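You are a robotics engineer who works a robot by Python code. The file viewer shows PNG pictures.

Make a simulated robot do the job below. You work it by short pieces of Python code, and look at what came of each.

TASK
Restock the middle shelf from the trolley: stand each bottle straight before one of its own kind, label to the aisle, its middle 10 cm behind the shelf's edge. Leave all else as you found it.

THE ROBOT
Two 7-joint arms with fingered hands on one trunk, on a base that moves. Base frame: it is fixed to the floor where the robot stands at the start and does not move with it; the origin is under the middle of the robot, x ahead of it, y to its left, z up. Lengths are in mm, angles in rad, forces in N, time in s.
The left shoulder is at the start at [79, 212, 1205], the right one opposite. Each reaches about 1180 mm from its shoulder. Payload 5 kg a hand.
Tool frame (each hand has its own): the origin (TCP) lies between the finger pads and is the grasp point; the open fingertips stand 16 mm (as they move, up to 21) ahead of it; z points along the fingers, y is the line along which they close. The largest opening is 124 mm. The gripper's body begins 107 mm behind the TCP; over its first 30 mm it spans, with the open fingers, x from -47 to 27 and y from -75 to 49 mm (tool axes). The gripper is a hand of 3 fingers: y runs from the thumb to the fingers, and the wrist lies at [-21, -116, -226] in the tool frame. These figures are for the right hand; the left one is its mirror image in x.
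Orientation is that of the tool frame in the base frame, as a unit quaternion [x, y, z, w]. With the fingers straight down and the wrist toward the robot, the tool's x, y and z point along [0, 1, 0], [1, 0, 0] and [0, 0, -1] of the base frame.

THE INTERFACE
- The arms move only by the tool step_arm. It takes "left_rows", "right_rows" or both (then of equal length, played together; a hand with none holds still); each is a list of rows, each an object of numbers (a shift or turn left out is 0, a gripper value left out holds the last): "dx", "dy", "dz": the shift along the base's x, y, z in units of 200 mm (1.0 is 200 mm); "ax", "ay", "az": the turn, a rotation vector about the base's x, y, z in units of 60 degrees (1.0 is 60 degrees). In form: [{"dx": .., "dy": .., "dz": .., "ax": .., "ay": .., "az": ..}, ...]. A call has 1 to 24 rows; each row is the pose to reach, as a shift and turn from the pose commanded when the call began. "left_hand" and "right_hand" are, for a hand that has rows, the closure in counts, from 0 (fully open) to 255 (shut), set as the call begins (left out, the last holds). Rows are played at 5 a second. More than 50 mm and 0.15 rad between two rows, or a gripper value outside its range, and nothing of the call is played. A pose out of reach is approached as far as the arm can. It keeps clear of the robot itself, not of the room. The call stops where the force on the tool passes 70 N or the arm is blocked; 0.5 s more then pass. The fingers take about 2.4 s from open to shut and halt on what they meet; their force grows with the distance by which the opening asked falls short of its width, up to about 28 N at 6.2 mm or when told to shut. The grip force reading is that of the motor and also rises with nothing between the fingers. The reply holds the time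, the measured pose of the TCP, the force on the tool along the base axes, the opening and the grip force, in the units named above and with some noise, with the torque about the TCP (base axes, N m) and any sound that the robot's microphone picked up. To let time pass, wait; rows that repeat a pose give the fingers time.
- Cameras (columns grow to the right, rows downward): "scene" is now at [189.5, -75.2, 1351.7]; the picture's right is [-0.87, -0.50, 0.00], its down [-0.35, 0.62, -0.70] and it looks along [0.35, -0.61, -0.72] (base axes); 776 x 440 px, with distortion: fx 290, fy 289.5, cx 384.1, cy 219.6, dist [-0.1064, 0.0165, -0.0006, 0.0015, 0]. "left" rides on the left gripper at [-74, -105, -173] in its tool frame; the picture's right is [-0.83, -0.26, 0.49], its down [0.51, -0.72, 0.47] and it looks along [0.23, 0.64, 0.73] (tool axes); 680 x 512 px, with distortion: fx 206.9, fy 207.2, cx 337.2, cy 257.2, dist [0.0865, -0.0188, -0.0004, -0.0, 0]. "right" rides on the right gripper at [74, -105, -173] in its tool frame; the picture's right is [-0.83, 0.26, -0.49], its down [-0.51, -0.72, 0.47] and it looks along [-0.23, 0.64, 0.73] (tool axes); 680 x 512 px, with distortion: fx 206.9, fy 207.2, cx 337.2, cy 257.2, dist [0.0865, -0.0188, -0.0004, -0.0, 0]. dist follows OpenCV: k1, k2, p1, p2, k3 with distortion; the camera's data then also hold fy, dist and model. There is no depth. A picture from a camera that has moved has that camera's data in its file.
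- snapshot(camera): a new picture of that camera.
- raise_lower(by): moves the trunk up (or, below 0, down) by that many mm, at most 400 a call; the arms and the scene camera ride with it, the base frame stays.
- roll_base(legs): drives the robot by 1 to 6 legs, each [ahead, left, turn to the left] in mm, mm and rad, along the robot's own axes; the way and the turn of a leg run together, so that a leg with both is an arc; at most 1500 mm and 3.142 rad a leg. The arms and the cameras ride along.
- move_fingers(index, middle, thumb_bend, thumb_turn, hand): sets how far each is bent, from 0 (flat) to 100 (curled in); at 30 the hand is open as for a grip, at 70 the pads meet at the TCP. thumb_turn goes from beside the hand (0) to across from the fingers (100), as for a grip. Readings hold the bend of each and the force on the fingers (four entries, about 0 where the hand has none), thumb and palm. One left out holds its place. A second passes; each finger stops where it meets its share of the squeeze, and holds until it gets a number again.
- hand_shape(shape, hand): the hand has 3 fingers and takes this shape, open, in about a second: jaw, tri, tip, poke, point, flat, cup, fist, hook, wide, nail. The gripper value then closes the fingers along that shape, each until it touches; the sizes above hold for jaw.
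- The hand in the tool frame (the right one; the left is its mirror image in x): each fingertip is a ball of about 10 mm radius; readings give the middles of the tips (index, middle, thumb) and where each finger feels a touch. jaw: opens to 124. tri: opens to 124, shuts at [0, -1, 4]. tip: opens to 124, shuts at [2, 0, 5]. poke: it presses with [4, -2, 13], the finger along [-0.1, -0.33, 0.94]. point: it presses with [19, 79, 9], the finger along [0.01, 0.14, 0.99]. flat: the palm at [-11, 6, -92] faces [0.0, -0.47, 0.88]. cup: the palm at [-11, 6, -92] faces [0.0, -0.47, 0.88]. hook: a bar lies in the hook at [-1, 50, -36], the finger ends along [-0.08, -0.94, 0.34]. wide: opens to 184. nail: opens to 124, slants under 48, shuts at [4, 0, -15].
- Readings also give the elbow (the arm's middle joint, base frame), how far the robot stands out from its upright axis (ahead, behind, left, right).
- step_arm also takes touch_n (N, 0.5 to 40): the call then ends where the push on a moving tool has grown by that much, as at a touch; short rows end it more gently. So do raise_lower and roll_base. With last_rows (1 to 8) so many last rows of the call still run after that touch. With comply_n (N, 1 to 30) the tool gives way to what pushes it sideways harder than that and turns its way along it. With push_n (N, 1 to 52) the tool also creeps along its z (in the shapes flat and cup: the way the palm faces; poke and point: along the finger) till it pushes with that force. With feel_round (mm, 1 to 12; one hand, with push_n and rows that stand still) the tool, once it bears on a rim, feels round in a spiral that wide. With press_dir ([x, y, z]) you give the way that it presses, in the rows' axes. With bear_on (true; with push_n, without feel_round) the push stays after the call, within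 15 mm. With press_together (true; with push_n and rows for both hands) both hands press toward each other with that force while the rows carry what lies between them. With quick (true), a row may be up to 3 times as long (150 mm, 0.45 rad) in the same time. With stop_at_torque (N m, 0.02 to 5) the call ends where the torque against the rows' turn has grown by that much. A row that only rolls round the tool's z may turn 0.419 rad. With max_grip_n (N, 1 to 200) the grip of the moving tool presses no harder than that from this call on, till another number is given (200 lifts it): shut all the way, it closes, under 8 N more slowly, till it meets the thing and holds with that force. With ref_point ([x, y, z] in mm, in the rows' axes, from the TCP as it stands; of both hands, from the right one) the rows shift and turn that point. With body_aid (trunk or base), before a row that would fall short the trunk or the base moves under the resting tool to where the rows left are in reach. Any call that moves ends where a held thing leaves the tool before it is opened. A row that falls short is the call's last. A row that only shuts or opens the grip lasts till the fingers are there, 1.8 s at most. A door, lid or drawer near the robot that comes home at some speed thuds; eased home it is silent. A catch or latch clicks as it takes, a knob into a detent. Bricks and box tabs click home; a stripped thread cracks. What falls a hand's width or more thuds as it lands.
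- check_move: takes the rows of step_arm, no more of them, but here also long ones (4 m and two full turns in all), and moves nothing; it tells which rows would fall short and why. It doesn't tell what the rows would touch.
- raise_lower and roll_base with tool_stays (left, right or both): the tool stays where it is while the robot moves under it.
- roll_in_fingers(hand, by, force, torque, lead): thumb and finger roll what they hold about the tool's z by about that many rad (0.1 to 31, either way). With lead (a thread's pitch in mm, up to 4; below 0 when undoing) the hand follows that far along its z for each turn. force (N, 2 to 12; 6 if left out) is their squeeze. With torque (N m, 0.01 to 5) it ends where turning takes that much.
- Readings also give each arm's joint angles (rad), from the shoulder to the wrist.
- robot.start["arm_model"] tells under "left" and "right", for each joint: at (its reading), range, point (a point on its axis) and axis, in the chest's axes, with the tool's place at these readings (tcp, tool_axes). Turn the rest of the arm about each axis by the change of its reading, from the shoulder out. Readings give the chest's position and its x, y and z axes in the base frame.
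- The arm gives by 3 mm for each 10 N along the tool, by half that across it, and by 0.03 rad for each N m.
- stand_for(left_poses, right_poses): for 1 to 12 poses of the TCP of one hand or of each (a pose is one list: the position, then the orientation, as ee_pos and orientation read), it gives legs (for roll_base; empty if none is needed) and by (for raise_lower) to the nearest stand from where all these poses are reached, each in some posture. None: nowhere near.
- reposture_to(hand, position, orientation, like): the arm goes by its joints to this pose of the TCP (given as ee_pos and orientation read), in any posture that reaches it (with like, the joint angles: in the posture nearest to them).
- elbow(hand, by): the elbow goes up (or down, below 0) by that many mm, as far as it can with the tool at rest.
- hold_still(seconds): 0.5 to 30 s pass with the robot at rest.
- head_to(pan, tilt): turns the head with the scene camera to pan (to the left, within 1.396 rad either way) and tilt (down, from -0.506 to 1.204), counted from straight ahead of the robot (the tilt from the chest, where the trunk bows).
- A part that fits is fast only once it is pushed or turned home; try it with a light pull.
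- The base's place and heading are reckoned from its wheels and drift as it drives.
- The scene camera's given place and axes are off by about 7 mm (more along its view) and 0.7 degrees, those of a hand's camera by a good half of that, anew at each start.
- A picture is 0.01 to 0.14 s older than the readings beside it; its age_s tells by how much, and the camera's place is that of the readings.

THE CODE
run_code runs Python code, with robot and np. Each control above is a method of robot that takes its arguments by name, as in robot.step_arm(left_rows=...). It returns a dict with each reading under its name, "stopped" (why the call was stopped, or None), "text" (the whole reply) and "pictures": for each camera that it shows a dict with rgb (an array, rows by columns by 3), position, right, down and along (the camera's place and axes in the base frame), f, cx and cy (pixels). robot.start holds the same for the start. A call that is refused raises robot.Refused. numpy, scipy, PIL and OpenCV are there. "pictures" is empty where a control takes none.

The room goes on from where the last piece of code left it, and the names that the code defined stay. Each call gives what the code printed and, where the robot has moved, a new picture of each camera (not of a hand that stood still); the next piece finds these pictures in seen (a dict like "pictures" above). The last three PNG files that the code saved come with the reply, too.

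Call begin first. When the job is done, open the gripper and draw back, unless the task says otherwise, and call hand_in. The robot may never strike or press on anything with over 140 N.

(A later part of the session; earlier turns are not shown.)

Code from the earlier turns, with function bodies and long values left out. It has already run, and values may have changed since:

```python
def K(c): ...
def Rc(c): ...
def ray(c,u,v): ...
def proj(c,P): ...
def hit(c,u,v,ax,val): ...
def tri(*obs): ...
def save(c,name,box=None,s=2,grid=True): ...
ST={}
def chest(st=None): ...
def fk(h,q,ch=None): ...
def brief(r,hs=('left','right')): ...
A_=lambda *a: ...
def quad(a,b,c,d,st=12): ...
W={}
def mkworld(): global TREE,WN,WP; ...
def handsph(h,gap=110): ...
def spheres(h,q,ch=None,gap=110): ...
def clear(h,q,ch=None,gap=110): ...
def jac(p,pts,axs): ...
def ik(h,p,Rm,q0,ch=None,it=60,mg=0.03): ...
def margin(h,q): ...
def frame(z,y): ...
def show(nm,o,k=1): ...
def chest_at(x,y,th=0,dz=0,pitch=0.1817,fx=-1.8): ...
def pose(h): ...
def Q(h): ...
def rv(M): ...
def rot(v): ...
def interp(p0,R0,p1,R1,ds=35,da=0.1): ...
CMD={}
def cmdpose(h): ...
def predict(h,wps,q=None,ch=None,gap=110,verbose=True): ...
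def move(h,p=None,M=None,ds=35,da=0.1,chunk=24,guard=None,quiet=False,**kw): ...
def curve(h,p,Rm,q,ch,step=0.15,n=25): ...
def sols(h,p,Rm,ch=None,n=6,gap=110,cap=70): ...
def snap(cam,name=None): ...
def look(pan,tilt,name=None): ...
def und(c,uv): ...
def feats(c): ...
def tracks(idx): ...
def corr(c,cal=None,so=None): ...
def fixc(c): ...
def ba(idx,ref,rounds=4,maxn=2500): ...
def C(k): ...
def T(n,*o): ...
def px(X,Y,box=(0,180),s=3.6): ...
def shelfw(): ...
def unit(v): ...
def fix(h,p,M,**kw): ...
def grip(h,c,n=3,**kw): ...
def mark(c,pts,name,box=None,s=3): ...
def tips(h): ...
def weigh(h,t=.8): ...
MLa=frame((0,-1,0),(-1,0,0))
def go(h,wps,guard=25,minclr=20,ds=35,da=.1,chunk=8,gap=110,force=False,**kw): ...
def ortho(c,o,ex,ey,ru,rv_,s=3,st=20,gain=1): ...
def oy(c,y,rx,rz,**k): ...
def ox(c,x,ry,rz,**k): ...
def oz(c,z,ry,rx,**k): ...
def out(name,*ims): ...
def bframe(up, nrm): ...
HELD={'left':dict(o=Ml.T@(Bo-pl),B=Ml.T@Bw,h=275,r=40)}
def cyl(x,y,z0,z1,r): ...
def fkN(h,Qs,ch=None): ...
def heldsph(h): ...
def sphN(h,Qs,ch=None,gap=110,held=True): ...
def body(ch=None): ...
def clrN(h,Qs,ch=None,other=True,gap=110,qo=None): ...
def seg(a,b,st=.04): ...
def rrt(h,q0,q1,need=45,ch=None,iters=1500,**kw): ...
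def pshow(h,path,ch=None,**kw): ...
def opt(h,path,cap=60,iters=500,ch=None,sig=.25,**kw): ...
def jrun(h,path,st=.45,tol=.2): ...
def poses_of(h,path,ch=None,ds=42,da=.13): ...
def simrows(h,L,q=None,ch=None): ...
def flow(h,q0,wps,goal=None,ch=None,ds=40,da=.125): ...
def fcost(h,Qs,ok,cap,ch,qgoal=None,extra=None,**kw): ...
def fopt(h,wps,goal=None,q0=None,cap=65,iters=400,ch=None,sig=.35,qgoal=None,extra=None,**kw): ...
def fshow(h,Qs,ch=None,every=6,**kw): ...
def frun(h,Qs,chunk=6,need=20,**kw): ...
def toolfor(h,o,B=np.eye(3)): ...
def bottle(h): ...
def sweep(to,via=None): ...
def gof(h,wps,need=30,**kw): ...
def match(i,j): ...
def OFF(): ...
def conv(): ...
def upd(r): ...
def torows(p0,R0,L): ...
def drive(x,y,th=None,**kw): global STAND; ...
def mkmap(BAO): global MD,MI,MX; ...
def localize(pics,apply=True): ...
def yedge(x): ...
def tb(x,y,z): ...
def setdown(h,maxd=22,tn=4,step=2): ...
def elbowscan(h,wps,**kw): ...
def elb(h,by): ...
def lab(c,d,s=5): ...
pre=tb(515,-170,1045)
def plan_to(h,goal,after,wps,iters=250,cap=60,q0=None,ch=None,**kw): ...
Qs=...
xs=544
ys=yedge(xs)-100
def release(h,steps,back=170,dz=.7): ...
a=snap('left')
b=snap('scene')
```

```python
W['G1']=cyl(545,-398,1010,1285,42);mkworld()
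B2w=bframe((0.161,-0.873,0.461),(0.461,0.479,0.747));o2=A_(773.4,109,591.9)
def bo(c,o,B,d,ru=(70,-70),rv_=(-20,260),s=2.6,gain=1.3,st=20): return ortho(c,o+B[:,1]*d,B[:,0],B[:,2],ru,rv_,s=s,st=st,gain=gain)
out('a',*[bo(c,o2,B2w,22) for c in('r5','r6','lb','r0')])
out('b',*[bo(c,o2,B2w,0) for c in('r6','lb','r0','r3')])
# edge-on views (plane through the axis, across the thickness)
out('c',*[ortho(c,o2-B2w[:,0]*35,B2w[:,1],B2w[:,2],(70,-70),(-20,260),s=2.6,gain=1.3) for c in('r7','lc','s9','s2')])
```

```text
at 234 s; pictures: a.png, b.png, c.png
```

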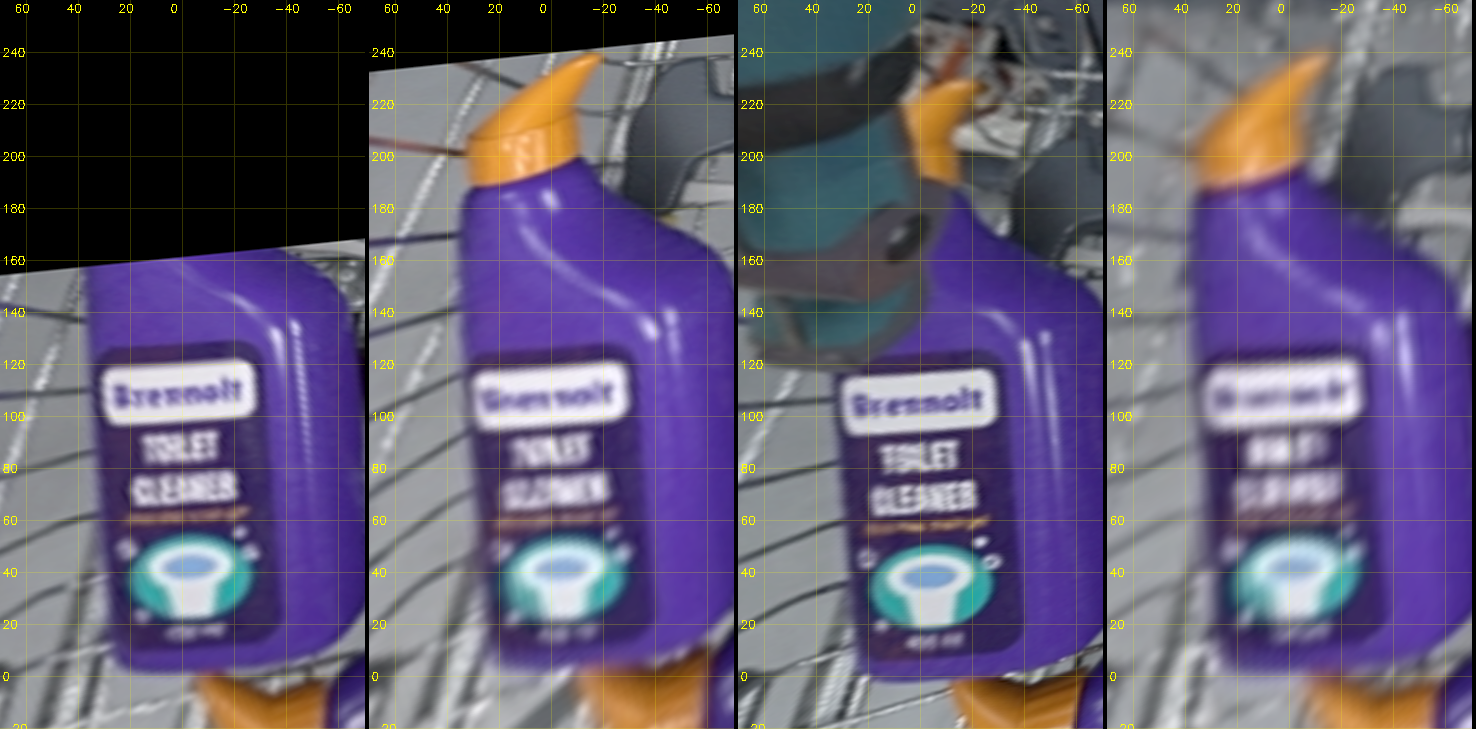

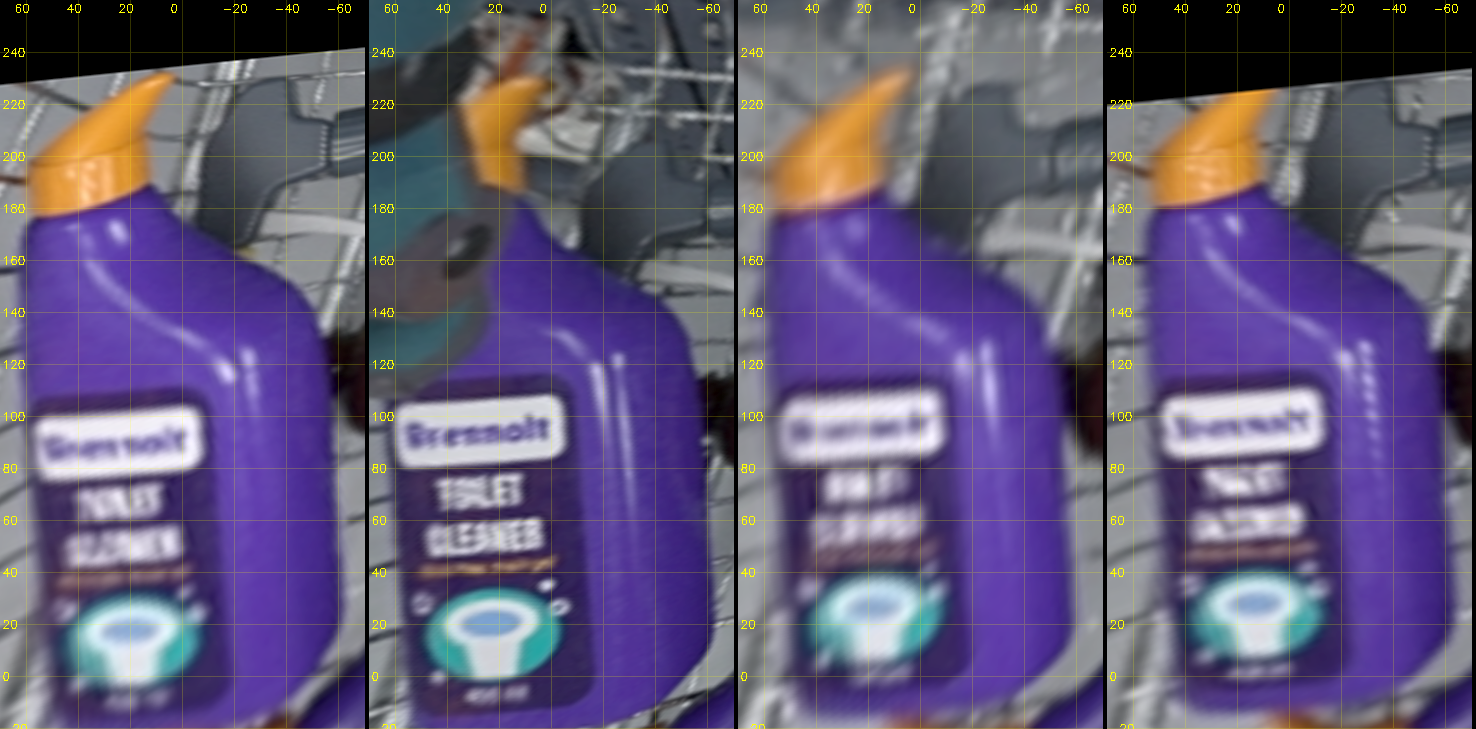

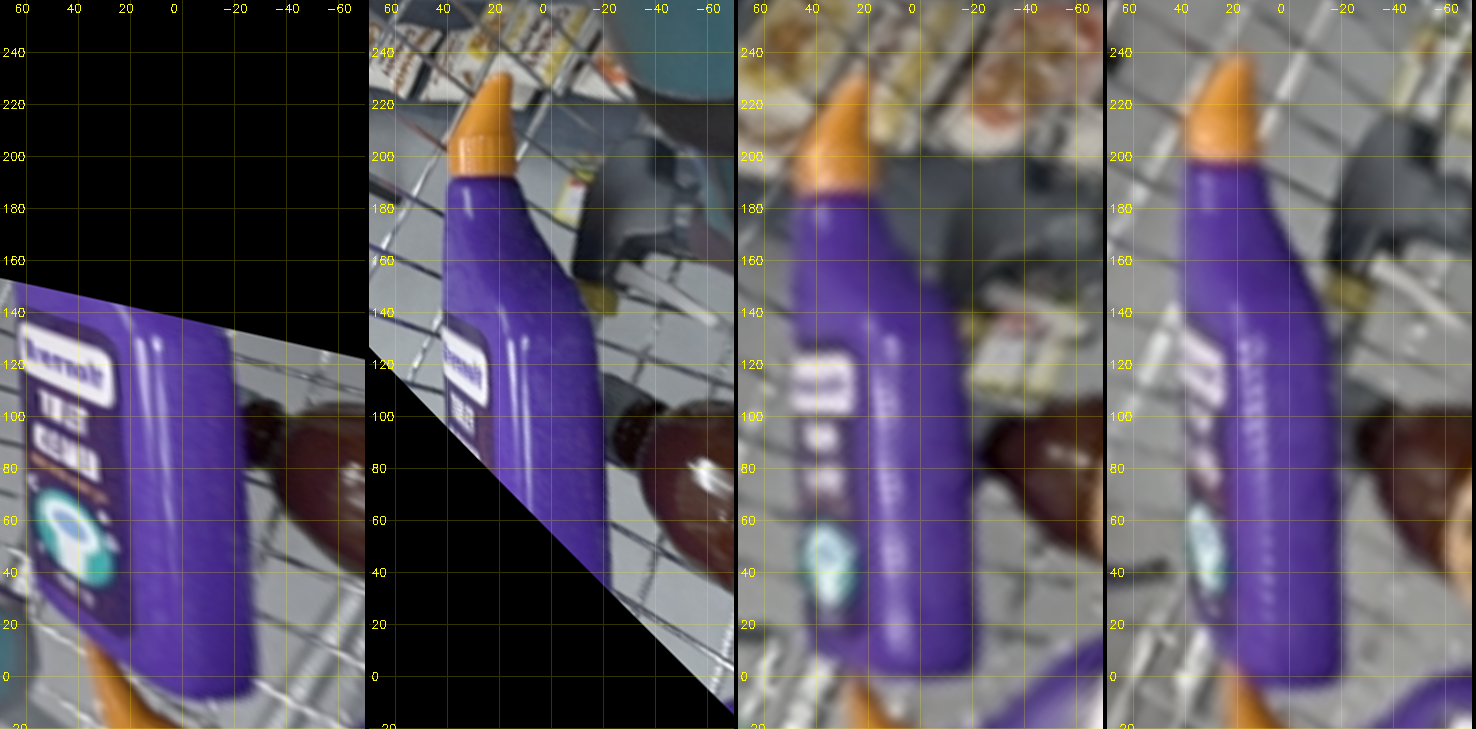

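```python
br=o2+B2w[:,2]*109
B2w=bframe(B2w[:,2]+0.06*B2w[:,0],B2w[:,1]);o2=br-B2w[:,2]*110
w_,n_,u_=B2w.T
ang=np.radians(35)
z_=w_*np.cos(ang)-u_*np.sin(ang);MP=frame(z_,-n_)
pP=o2+u_*124-w_*3-z_*4.5
print(pP,MP.round(2))
W['B1']=np.array([(x,19+r*np.cos(t),605+r*np.sin(t)) for x,r in[(x,31) for x in range(570,725,10)]+[(730,28),(740,22),(750,15),(760,15),(770,15)] for t in np.linspace(0,6.28,20)])
W['B2']=np.vstack([cyl(604,222+(z-560)*.11,z,z+1,r) for z,r in[(z,32) for z in range(560,725,12)]+[(740,20),(752,16),(764,16)]])
mkworld()
o=sols('left',pP,MP,n=8,gap=64);show('P2',o,3)
C_,r_,nm=spheres('left',o[0][3],gap=64);d,i=TREE.query(C_);print([(int(a),str(b)) for a,b in zip(d-r_,WN[i])])
preP=(pP-z_*110,MP)
Qs=plan_to('left',[preP],[(pP,MP)],[A_(1.6,1.1,-2,2.1,.3,.4,.3),o[0][3]+A_(.2,.2,0,.3,0,0,0)],iters=250,gap=64)
```

```text
[788.714  -0.401 652.671] [[ 0.67 -0.46  0.58]
 [-0.74 -0.48  0.47]
 [ 0.06 -0.75 -0.66]]
P2 clr 88 fore-far (hand 8 hand-B1) q [ 1.18  0.66 -1.75  1.34  0.99 -1.09 -0.66] elb [ 715.  295. 1146.]
P2 clr 70 upper-handle (hand 8 hand-B1) q [ 1.07  0.66 -1.55  1.34 -2.24  1.17  2.42] elb [ 699.  314. 1116.]
P2 clr -29 fore-near (hand 8 hand-B1) q [ 0.49 -0.24  0.39  1.34  2.64  1.43  1.25] elb [342. 152. 932.]
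[(8, 'B1'), (27, 'B1'), (26, 'far'), (20, 'B1'), (43, 'B1'), (45, 'far'), (39, 'B1'), (59, 'B1'), (62, 'far'), (63, 'B1'), (79, 'far'), (84, 'far'), (87, 'far'), (145, 'far'), (145, 'far'), (178, 'far'), (235, 'handle'), (189, 'handle'), (158, 'handle'), (131, 'handle'), (116, 'handle'), (102, 'handle'), (102, 'handle'), (124, 'rear'), (144, 'rear'), (114, 'far'), (97, 'far'), (100, 'far'), (88, 'far')]
t 29 cost 4.5 ok True
0 clr 114 [ 1.24  1.03 -1.47  2.06  0.03  0.4  -0.45] tcp [ 543. -203. 1124.] elb [ 742.  449. 1235.]
4 clr 110 [ 1.21  1.29 -1.44  2.03  0.12  0.56 -0.41] tcp [ 663. -100. 1126.] elb [ 715.  560. 1286.]
8 clr 104 [ 1.13  1.54 -1.39  2.01  0.4   0.71 -0.54] tcp [ 769.   16. 1164.] elb [ 663.  652. 1344.]
12 clr 71 [ 1.08  1.32 -1.38  1.89  0.8   0.5  -0.52] tcp [ 815.  -70. 1082.] elb [ 704.  579. 1278.]
16 clr 65 [ 1.03  1.09 -1.35  1.76  1.11  0.25 -0.44] tcp [ 795. -157.  971.] elb [ 720.  494. 1207.]
20 clr 56 [ 1.06  1.07 -1.34  1.82  1.05 -0.27 -0.49] tcp [ 775. -127.  901.] elb [ 725.  482. 1208.]
24 clr 68 [ 1.15  0.95 -1.44  1.78  0.98 -0.74 -0.5 ] tcp [755. -97. 831.] elb [ 735.  422. 1197.]
28 clr 82 [ 1.2   0.75 -1.58  1.64  0.95 -1.13 -0.52] tcp [735. -67. 761.] elb [ 730.  330. 1172.]
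30 clr 75 [ 1.21  0.63 -1.66  1.51  0.95 -1.29 -0.55] tcp [725. -52. 725.] elb [ 716.  278. 1153.]
min clr 55 at 19 minmargin 0.45 maxstep 0.13
after True
0 clr 75 [ 1.21  0.63 -1.66  1.51  0.95 -1.29 -0.55] tcp [725. -52. 725.] elb [ 716.  278. 1153.]
3 clr 14 [ 1.14  0.66 -1.67  1.34  0.95 -1.12 -0.68] tcp [789.  -0. 653.] elb [ 709.  303. 1134.]
min clr 14 at 3 minmargin 0.72 maxstep 0.07
at 234 s; pictures: none, as the robot has not moved
```

```python
grip('left',118,n=2)
if frun('left',Qs,need=25,gap=64):
    fix('left',*preP)
    move('left',pP-z_*60,MP,ds=15);fix('left',pP-z_*60,MP)
    a=snap('left');b=look(0.45,1.0)
    fin=[pP+MP@np.array(t) for t in ST['left_fingertips']]
    ln=[np.array([t,f]) for t,f in zip(tips('left'),fin)]
    mark(a,ln+[[o2,o2+u_*230]],'a',(160,180,520,480),4);mark(b,ln+[[o2,o2+u_*230]],'b',(280,130,460,300),6)
```

```text
t 235.9 stopped None base [132.5, 214.4, -0.7948] chest [126.0, 217.4, 1370.3] trunk [-550.0, 14.0]
left [542.3, -202.1, 1125.1] [0.5023, -0.4977, 0.5023, 0.4977] F [-0.4, 0.6, -0.2] T [0.02, 0.01, 0.01] gap 65.2 gf 0.0 ff [0.0, 0.1, 0.1, 0.0, 0.0, 0.0] 
   q [1.239, 1.03, -1.468, 2.058, 0.028, 0.398, -0.452] elb [740.8, 450.8, 1235.4]
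   tips [[-9.7, 42.3, 5.2], [14.6, 43.9, 5.7], [-0.6, -44.4, 3.7]]
["left joints allow a turn about the tool's z of: [3.84, -3.665]"]
t 244.3 stopped None base [132.5, 214.3, -0.7948] chest [126.4, 217.0, 1369.7] trunk [-550.0, 14.0]
left [724.8, -48.5, 726.2] [0.8385, -0.3594, 0.1944, -0.3604] F [0.9, 0.6, 0.4] T [-0.04, -0.01, -0.04] gap 66.0 gf 0.1 ff [0.0, 0.0, 0.1, 0.1, 0.0, 0.1] 
   q [1.218, 0.635, -1.679, 1.517, 0.963, -1.274, -0.546] elb [717.4, 280.4, 1160.0]
   clr [75.] dq [ 0.01  0.   -0.02  0.01  0.01  0.02  0.01]
t 246.2 stopped None base [132.5, 214.4, -0.7948] chest [125.6, 217.8, 1370.6] trunk [-550.0, 14.0]
left [752.7, -28.2, 692.9] [0.8368, -0.3605, 0.1904, -0.3655] F [0.8, -0.5, -0.3] T [0.01, -0.01, 0.01] gap 66.0 gf 0.1 ff [0.0, 0.0, 0.0, 0.1, 0.0, 0.0] 
   q [1.183, 0.641, -1.679, 1.426, 0.962, -1.213, -0.613] elb [715.4, 287.7, 1147.6]
   clr 36 hand-B1
at 248 s; pictures: scene, left, a.png, b.png
```

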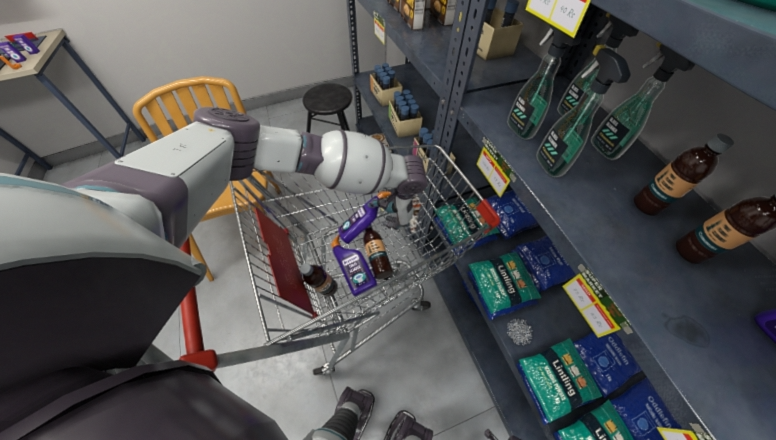

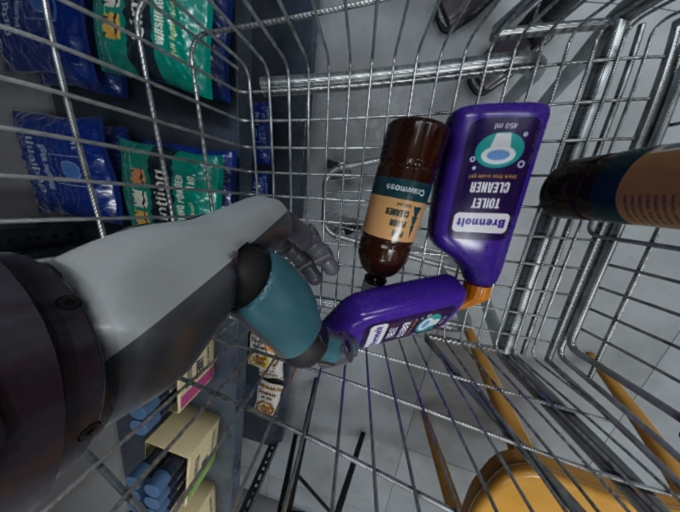

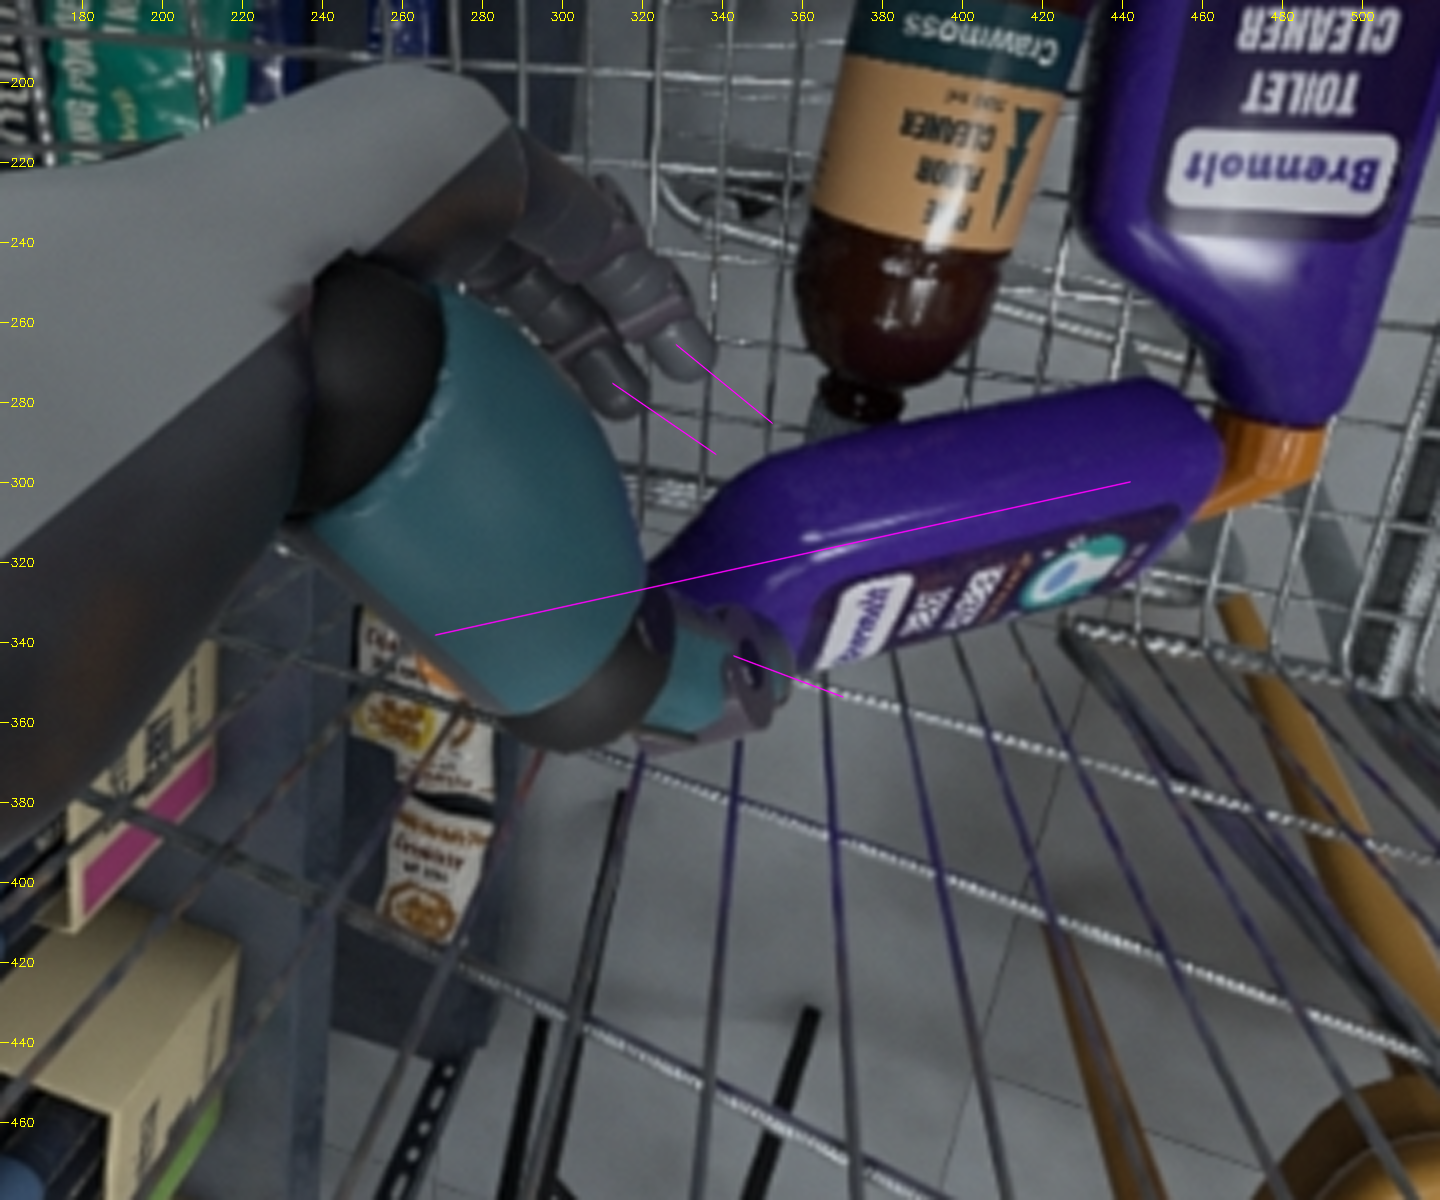

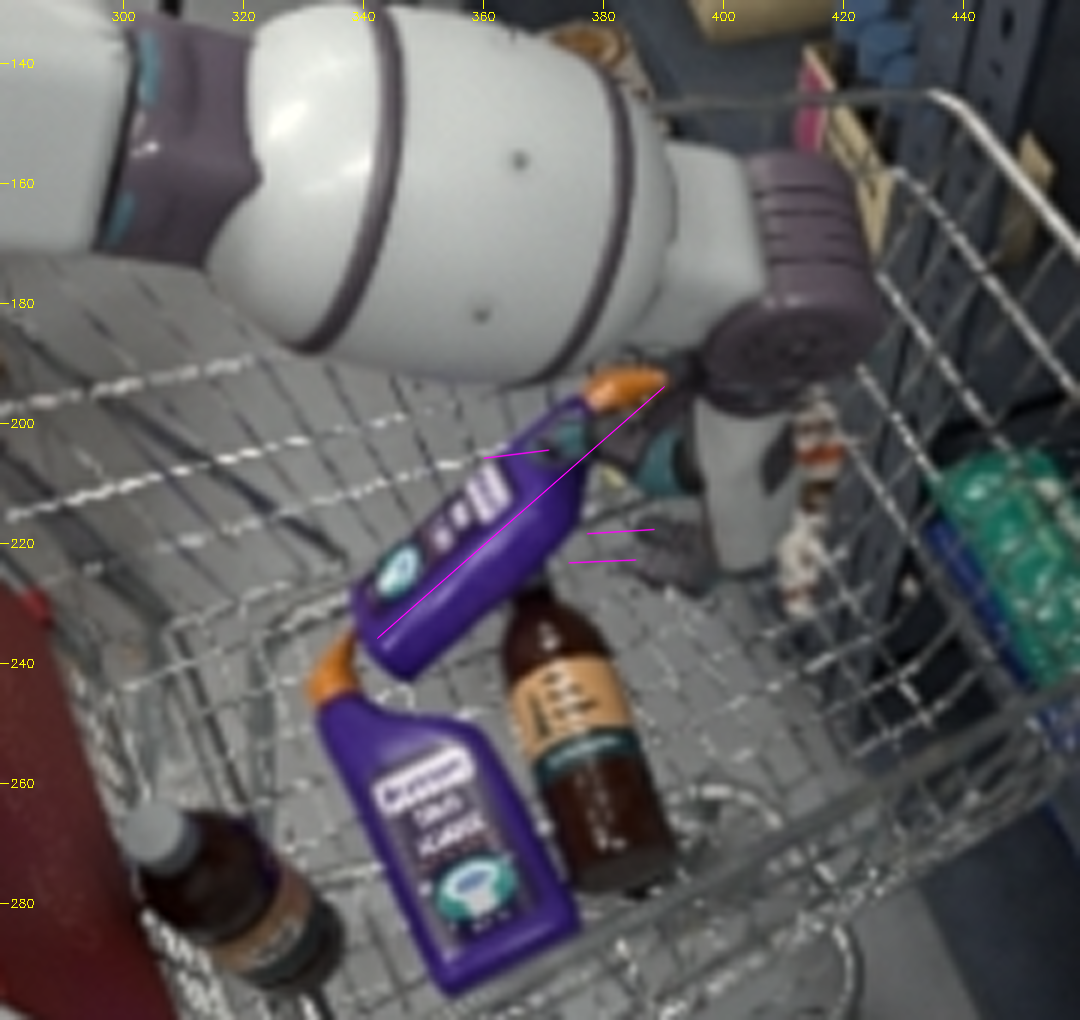

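```python
if move('left',pP,MP,ds=8,touch_n=3):
    fix('left',pP,MP);print(ST['left_finger forces'])
    grip('left',255,n=6)
a=snap('left');mark(a,[[o2,o2+u_*230]]+tips('left'),'a',(160,120,600,440),3.4)
```

```text
t 250.8 stopped None base [132.5, 214.4, -0.7948] chest [125.4, 217.8, 1370.8] trunk [-550.0, 14.0]
left [789.2, -1.4, 652.1] [0.8388, -0.3596, 0.1925, -0.3606] F [-0.2, 0.3, 0.2] T [0.0, 0.03, 0.01] gap 66.0 gf 0.1 ff [0.0, 0.0, 0.0, 0.0, 0.0, 0.0] 
   q [1.147, 0.654, -1.691, 1.328, 0.965, -1.107, -0.684] elb [710.1, 303.1, 1137.5]
   clr 16 hand-B1
[0.0, 0.0, 0.0, 0.1, 0.0, 0.0]
t 254.2 stopped None base [132.5, 214.4, -0.7948] chest [125.3, 217.6, 1370.8] trunk [-550.0, 14.0]
left [788.0, -1.8, 652.8] [0.8385, -0.3554, 0.1924, -0.3654] F [1.5, -1.6, 0.3] T [-0.02, 0.01, -0.03] gap 37.3 gf 19.8 ff [10.4, 8.6, 0.0, 0.1, 18.8, 0.1] 
   q [1.147, 0.653, -1.691, 1.326, 0.963, -1.117, -0.675] elb [709.0, 299.5, 1138.1]
   tips [[-8.6, 25.1, 5.2], [15.5, 24.7, 4.8], [-0.4, -34.2, 3.4]]
["left joints allow a turn about the tool's z of: [2.443, -3.84]"]
at 254 s; pictures: scene, left, a.png
```

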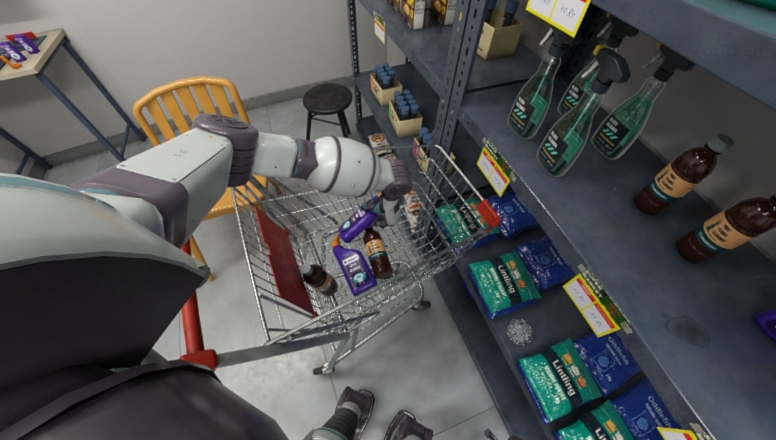

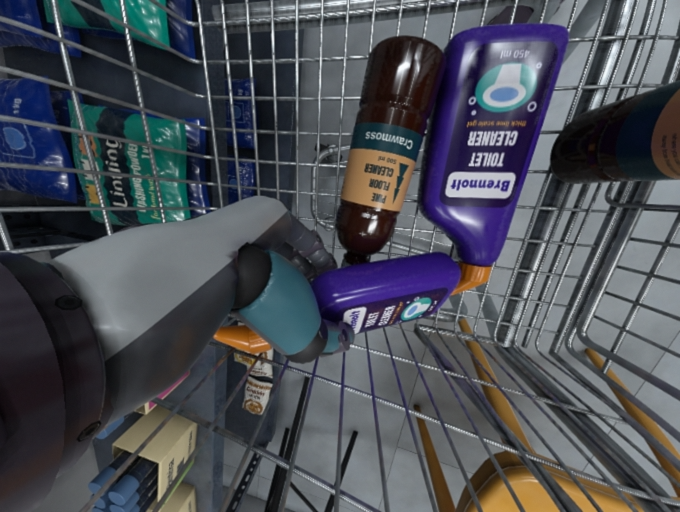

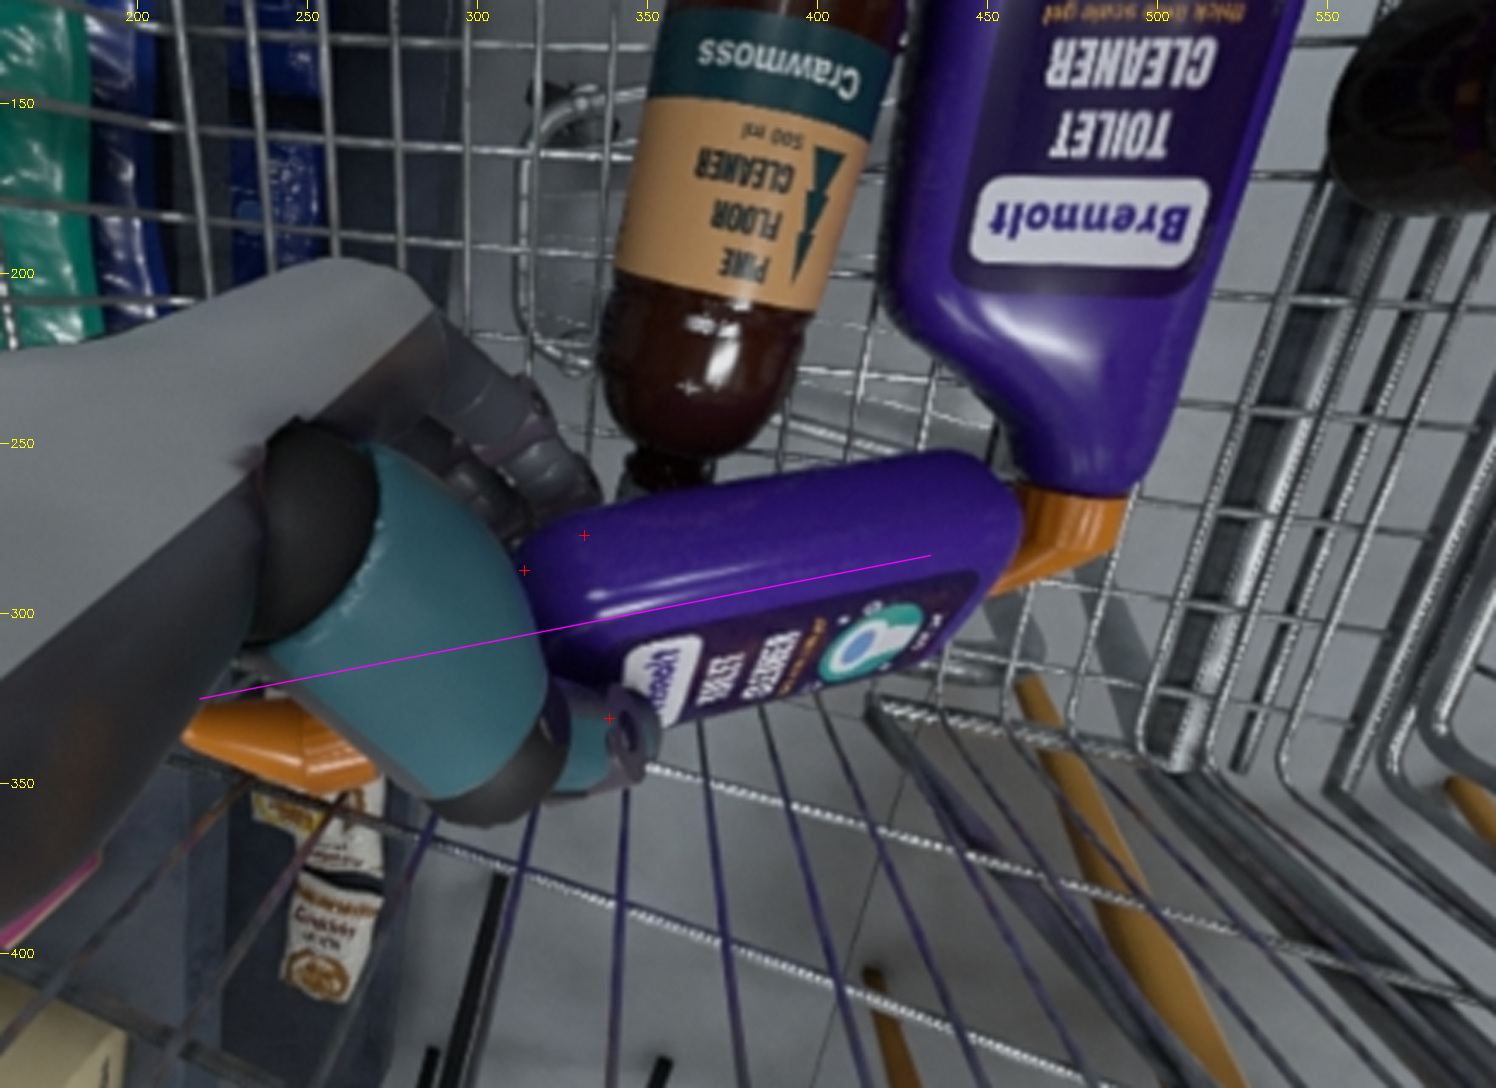

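```python
weigh('left',1.0);print(ST['left_grasp_force'])
pl,Ml=pose('left')
HELD['left']=dict(o=Ml.T@(o2+n_*3-pl),B=Ml.T@B2w,h=234,r=30)
move('left',pP+A_(-7,-3,15),MP,ds=4);weigh('left',.6)
a=snap('left');o,B=bottle('left');mark(a,[[o,o+B[:,2]*230]]+tips('left'),'a',(160,120,600,440),3.4)
```

```text
left F [0.8, -2.1, 0.0] T [-0.02, -0.05, -0.01] gap 37.3 ff [10.5, 8.6, 0.1, 0.1, 18.8, 0.0] [788.0, -1.8, 652.8]
19.2
t 256.6 stopped None base [132.5, 214.4, -0.7948] chest [125.7, 217.5, 1370.8] trunk [-550.0, 14.0]
left [782.8, -4.3, 667.7] [0.8408, -0.3545, 0.1935, -0.3606] F [-0.1, -0.1, -4.9] T [-0.23, 0.01, -0.04] gap 36.4 gf 27.8 ff [17.6, 12.0, 0.1, 0.0, 25.6, 0.0] 
   q [1.157, 0.668, -1.684, 1.377, 0.956, -1.14, -0.651] elb [711.9, 305.3, 1142.2]
   clr 15 hand-B1
left F [-0.1, 0.5, -4.9] T [-0.24, -0.01, 0.0] gap 36.2 ff [16.9, 12.6, 0.0, 0.1, 25.7, 0.0] [783.0, -3.9, 667.5]
at 257 s; pictures: scene, left, a.png
```

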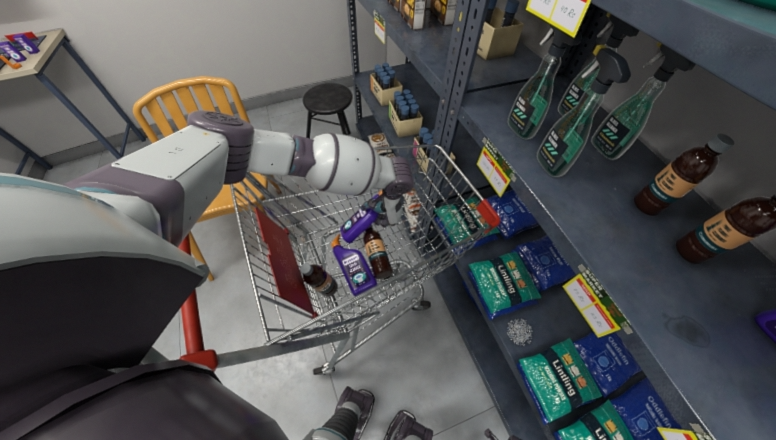

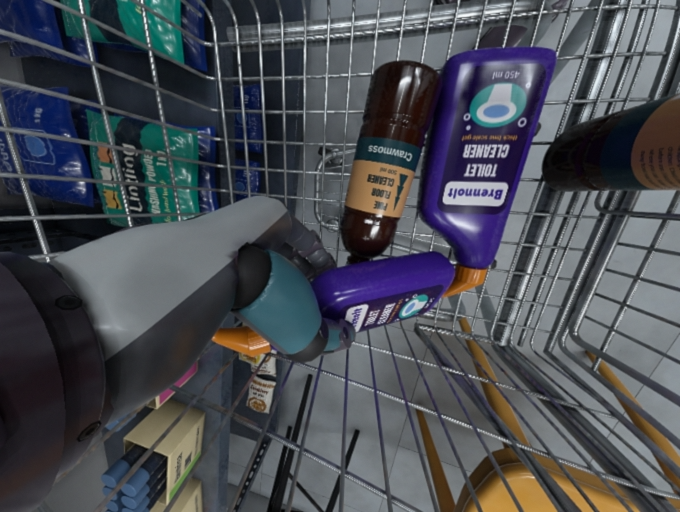

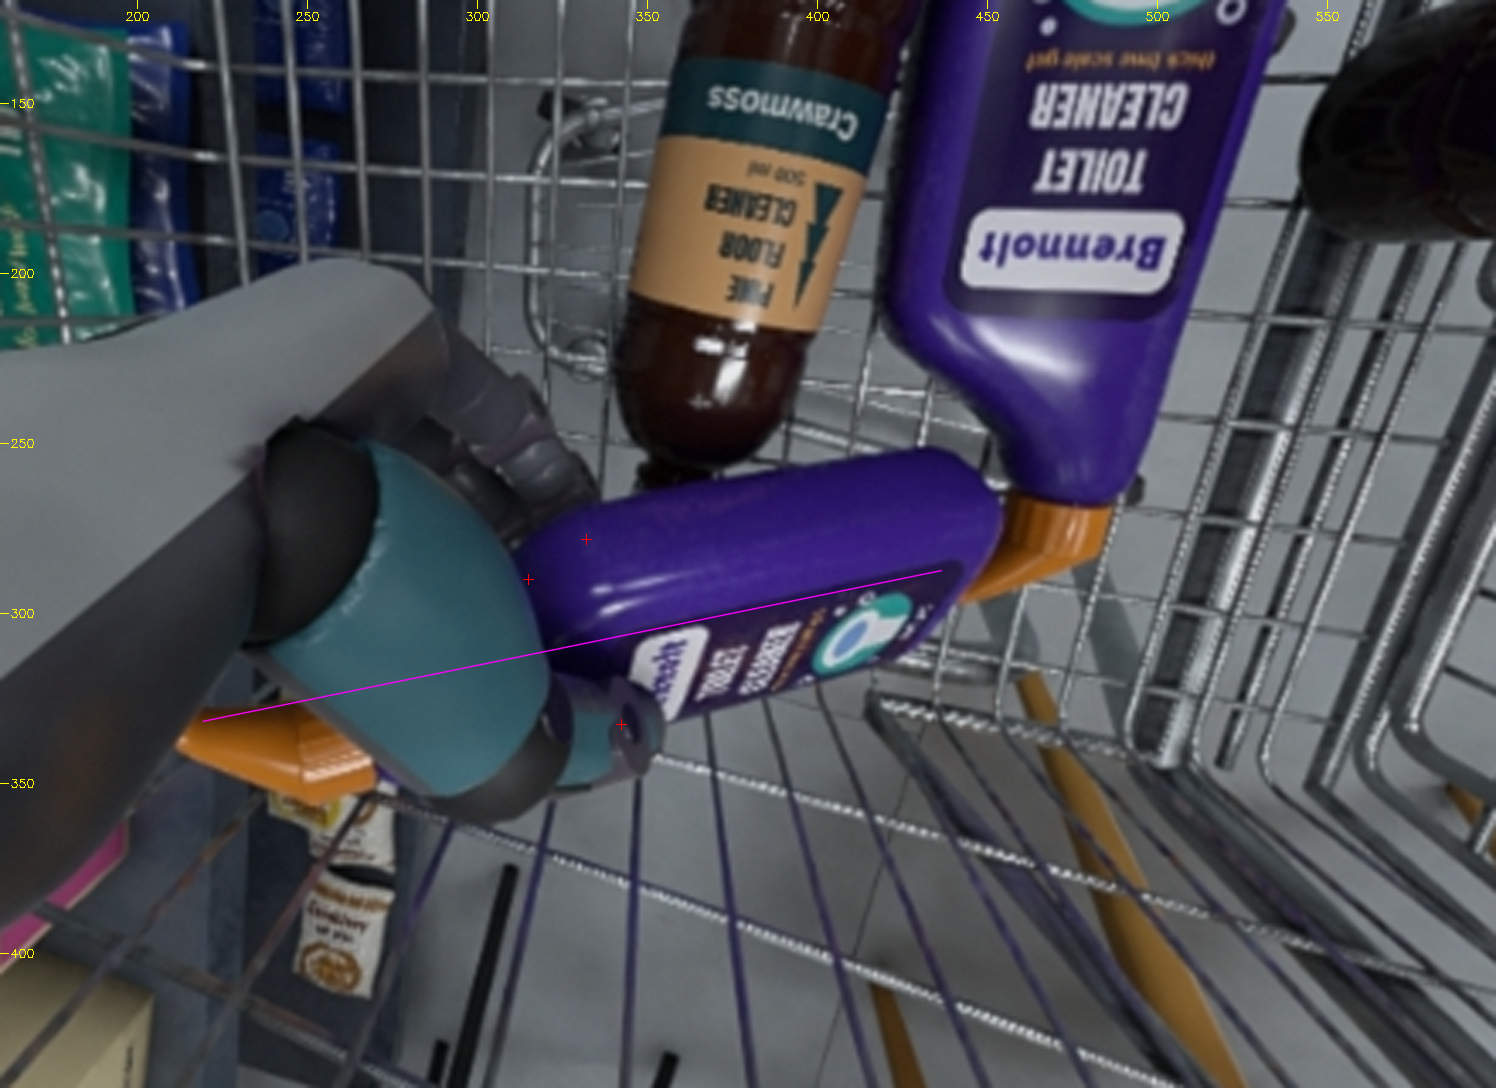

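```python
gof('left',[(pP+A_(-40,-20,130),MP)],need=8,ds=15,gap=40);weigh('left',.5)
for xt,yt,ph in((330,-370,.35),(380,-370,.5),(300,-370,.6)):
    Bt=rot([0,0,-ph]);show(f'temp {xt} {ph}',sols('left',*toolfor('left',(xt,yt,1012),Bt),n=8,gap=50),2)
    show('  regrasp a',sols('left',A_(xt,yt,1090),Bt@MLa,n=6),1)
```

```text
plan ok True clr 3 margin 0.67 q [ 1.27  0.74 -1.65  1.63  1.   -1.33 -0.57] elb [ 736.  318. 1192.]
NOT RUN
left F [-1.3, 0.4, -5.3] T [-0.25, -0.03, -0.01] gap 36.2 ff [17.0, 12.6, 0.0, 0.1, 25.7, 0.0] [782.9, -3.9, 667.3]
temp 330 0.35 clr 66 fore-up (hand 75 hand-up) q [ 1.75 -0.01 -1.75  1.97  0.43 -1.61  0.61] elb [ 595.  -20. 1363.]
temp 330 0.35 clr 66 fore-up (hand 75 hand-up) q [ 0.59 -0.32 -0.93  1.97  2.65  1.56  2.48] elb [305.  85. 969.]
  regrasp a clr 88 fore-mid (hand 26 cam-mid) q [ 1.37  0.48 -1.64  1.75 -0.03  0.48 -0.39] elb [ 711.  190. 1202.]
temp 380 0.5 clr 81 fore-up (hand 79 hand-up) q [ 1.3   0.15 -1.37  2.04  0.17 -1.52  0.03] elb [ 620.   65. 1168.]
temp 380 0.5 clr 81 fore-up (hand 79 hand-up) q [ 0.46 -0.37 -0.72  2.04  2.79  1.42  2.13] elb [256. 107. 956.]
  regrasp a clr 68 fore-mid (hand 1 cam-mid) q [ 0.78  0.22 -0.7   1.58 -1.14  1.21  0.36] elb [553. 198. 995.]
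temp 300 0.6 clr 89 fore-up (hand 82 hand-up) q [ 1.23  0.03 -1.36  2.05  0.12 -1.55 -0.04] elb [ 571.   38. 1135.]
temp 300 0.6 clr 89 fore-up (hand 82 hand-up) q [ 0.45 -0.37 -0.86  2.05  2.8   1.44  2.17] elb [246. 113. 954.]
  regrasp a clr 51 fore-G1 (hand -16 cam-mid) q [ 1.66  0.32 -2.01  1.6   0.39  0.81 -0.66] elb [ 699.  104. 1312.]
at 258 s; pictures: scene
```

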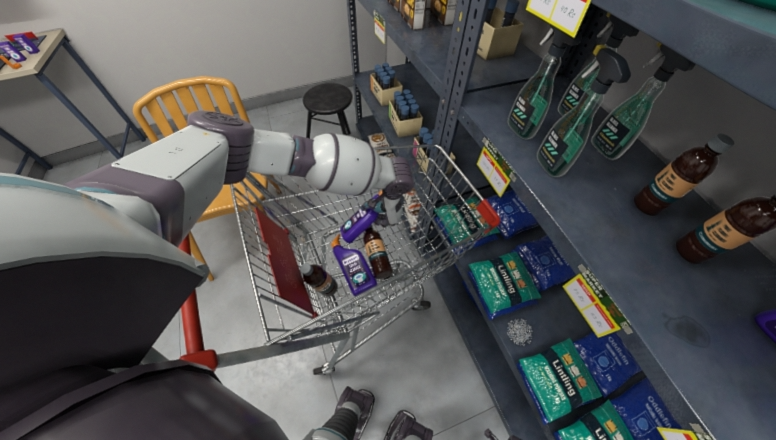

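```python
move('left',pP+A_(-20,-10,60),MP,ds=8,touch_n=3,quiet=True)
gof('left',[(pP+A_(-60,-20,150),MP)],need=8,ds=15,gap=40);weigh('left',.5)
xt,yt=350,-362;Bt=rot([0,0,-.3])
preT=toolfor('left',(xt+20,-180,1045),Bt)
aft=[toolfor('left',(xt,yt,1030),Bt),toolfor('left',(xt,yt,1014),Bt)]
o=sols('left',*preT,n=8,gap=50);show('pre',o,3)
Qs=plan_to('left',[preT],aft,[A_(1.4,.7,-1.6,2.0,.6,-1.4,-.2),A_(1.4,.3,-1.5,2.3,.2,-1.6,.2)],iters=250,gap=45)
```

```text
plan ok True clr 34 margin 0.64 q [ 1.29  0.75 -1.66  1.7   1.01 -1.37 -0.53] elb [ 739.  320. 1199.]
t 261.9 stopped None base [132.5, 214.4, -0.7948] chest [127.5, 216.2, 1369.7] trunk [-550.0, 14.0]
left [728.4, -21.0, 802.6] [0.8376, -0.3575, 0.1924, -0.3655] F [-1.0, 0.1, -4.3] T [-0.2, 0.02, -0.02] gap 35.7 gf 28.0 ff [15.6, 12.5, 0.1, 0.0, 24.0, 0.0] 
   q [1.292, 0.745, -1.653, 1.7, 1.005, -1.379, -0.522] elb [739.6, 320.0, 1197.5]
   clr 96 hand-far
left F [0.7, -0.4, -5.0] T [-0.24, -0.01, 0.0] gap 35.7 ff [15.5, 12.5, 0.1, 0.0, 24.0, 0.0] [728.3, -21.5, 802.6]
pre clr 226 fore-up (hand 141 hand-up) q [ 2.01  0.14 -1.87  2.45 -2.55  1.78 -2.18] elb [ 640.   39. 1480.]
pre clr 92 upper-near (hand 141 hand-up) q [ 0.37 -0.25 -0.91  2.46 -0.62 -1.75 -0.93] elb [263. 171. 922.]
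pre clr 226 fore-up (hand 141 hand-up) q [ 2.84 -0.34 -2.26  2.46  0.77 -1.11  1.74] elb [ 317.   60. 1747.]
t 35 cost 17.9 ok True
0 clr 86 [ 1.29  0.74 -1.65  1.7   1.   -1.38 -0.52] tcp [729. -22. 803.] elb [ 740.  318. 1197.]
4 clr 81 [ 1.36  0.7  -1.48  1.78  1.34 -1.44 -0.5 ] tcp [640. -94. 916.] elb [ 746.  290. 1222.]
8 clr 97 [ 1.43  0.7  -1.31  1.85  1.67 -1.47 -0.53] tcp [ 567. -127. 1054.] elb [ 753.  279. 1253.]
12 clr 90 [ 1.49  0.66 -1.28  1.9   1.77 -1.49 -0.21] tcp [ 508. -127. 1113.] elb [ 753.  257. 1272.]
16 clr 76 [ 1.54  0.59 -1.32  1.94  1.8  -1.51  0.27] tcp [ 446. -127. 1138.] elb [ 749.  223. 1288.]
20 clr 68 [ 1.6   0.53 -1.37  1.98  1.82 -1.52  0.75] tcp [ 387. -129. 1160.] elb [ 741.  191. 1309.]
24 clr 66 [ 1.67  0.46 -1.41  2.01  1.85 -1.52  1.23] tcp [ 333. -131. 1176.] elb [ 731.  159. 1335.]
28 clr 74 [ 1.78  0.37 -1.47  2.07  1.67 -1.58  1.24] tcp [ 330. -142. 1178.] elb [ 713.  120. 1385.]
32 clr 89 [ 1.9   0.28 -1.55  2.19  1.39 -1.64  1.15] tcp [ 340. -155. 1176.] elb [ 688.   87. 1437.]
36 clr 111 [ 2.    0.2  -1.69  2.33  1.05 -1.68  1.08] tcp [ 351. -168. 1174.] elb [ 659.   62. 1480.]
40 clr 107 [ 2.09  0.11 -1.92  2.46  0.63 -1.74  1.03] tcp [ 362. -182. 1173.] elb [ 626.   38. 1513.]
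min clr 65 at 25 minmargin 0.06 maxstep 0.12
after True
0 clr 107 [ 2.09  0.11 -1.92  2.46  0.63 -1.74  1.03] tcp [ 362. -182. 1173.] elb [ 626.   38. 1513.]
4 clr 21 [ 2.05 -0.02 -1.91  2.09  0.62 -1.55  0.89] tcp [ 346. -327. 1161.] elb [ 585.   -8. 1494.]
6 clr 1 [ 2.01 -0.06 -1.94  1.98  0.6  -1.5   0.87] tcp [ 342. -363. 1142.] elb [ 571.  -25. 1477.]
min clr 1 at 6 minmargin 0.06 maxstep 0.10
at 262 s; pictures: scene, left
```

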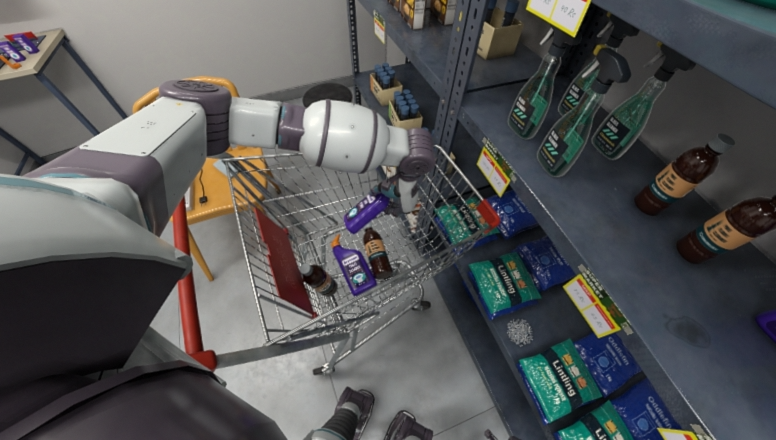

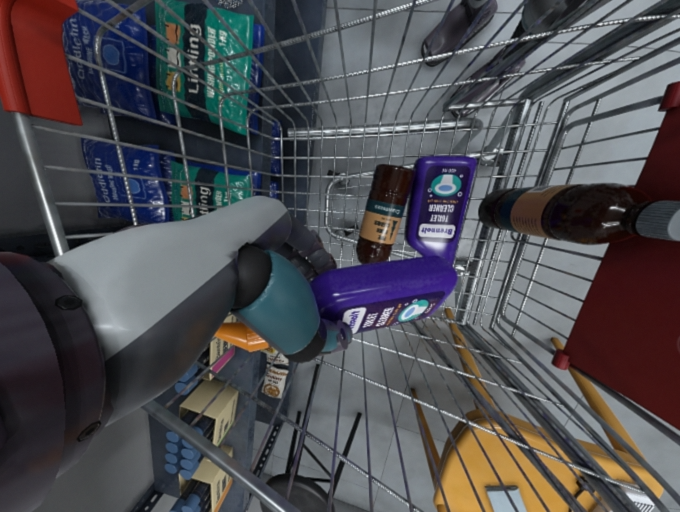

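```python
preT=toolfor('left',(470,-200,1050),rot([0,0,-.55]))
aft=[toolfor('left',(xt+20,-290,1040),rot([0,0,-.4])),toolfor('left',(xt,yt,1030),Bt),toolfor('left',(xt,yt,1014),Bt)]
Qs=plan_to('left',[preT],aft,[A_(1.4,.7,-1.5,1.9,1.0,-1.4,-.2),A_(1.5,.5,-1.5,2.2,.5,-1.5,.3)],iters=250,gap=45)
```

```text
t 18 cost 16.1 ok True
0 clr 86 [ 1.29  0.74 -1.65  1.7   1.   -1.38 -0.52] tcp [729. -22. 803.] elb [ 740.  318. 1197.]
4 clr 70 [ 1.37  0.69 -1.59  1.85  0.76 -1.37 -0.28] tcp [ 706. -140.  909.] elb [ 745.  281. 1221.]
8 clr 76 [ 1.41  0.71 -1.51  2.09  0.51 -1.63  0.19] tcp [ 684. -135. 1028.] elb [ 751.  287. 1241.]
12 clr 99 [ 1.46  0.67 -1.48  2.35  0.42 -1.55  0.19] tcp [ 557. -172. 1113.] elb [ 751.  264. 1254.]
15 clr 92 [ 1.49  0.59 -1.45  2.47  0.35 -1.46  0.17] tcp [ 462. -200. 1178.] elb [ 744.  225. 1262.]
min clr 67 at 6 minmargin 0.04 maxstep 0.12
after True
0 clr 92 [ 1.49  0.59 -1.45  2.47  0.35 -1.46  0.17] tcp [ 462. -200. 1178.] elb [ 744.  225. 1262.]
4 clr 28 [ 1.48  0.18 -1.5   2.22  0.27 -1.75  0.29] tcp [ 362. -291. 1168.] elb [ 650.   54. 1243.]
7 clr 1 [ 1.47  0.03 -1.53  1.98  0.22 -1.74  0.33] tcp [ 342. -363. 1142.] elb [ 598.    5. 1234.]
min clr 1 at 7 minmargin 0.04 maxstep 0.12
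at 262 s; pictures: none, as the robot has not moved
```

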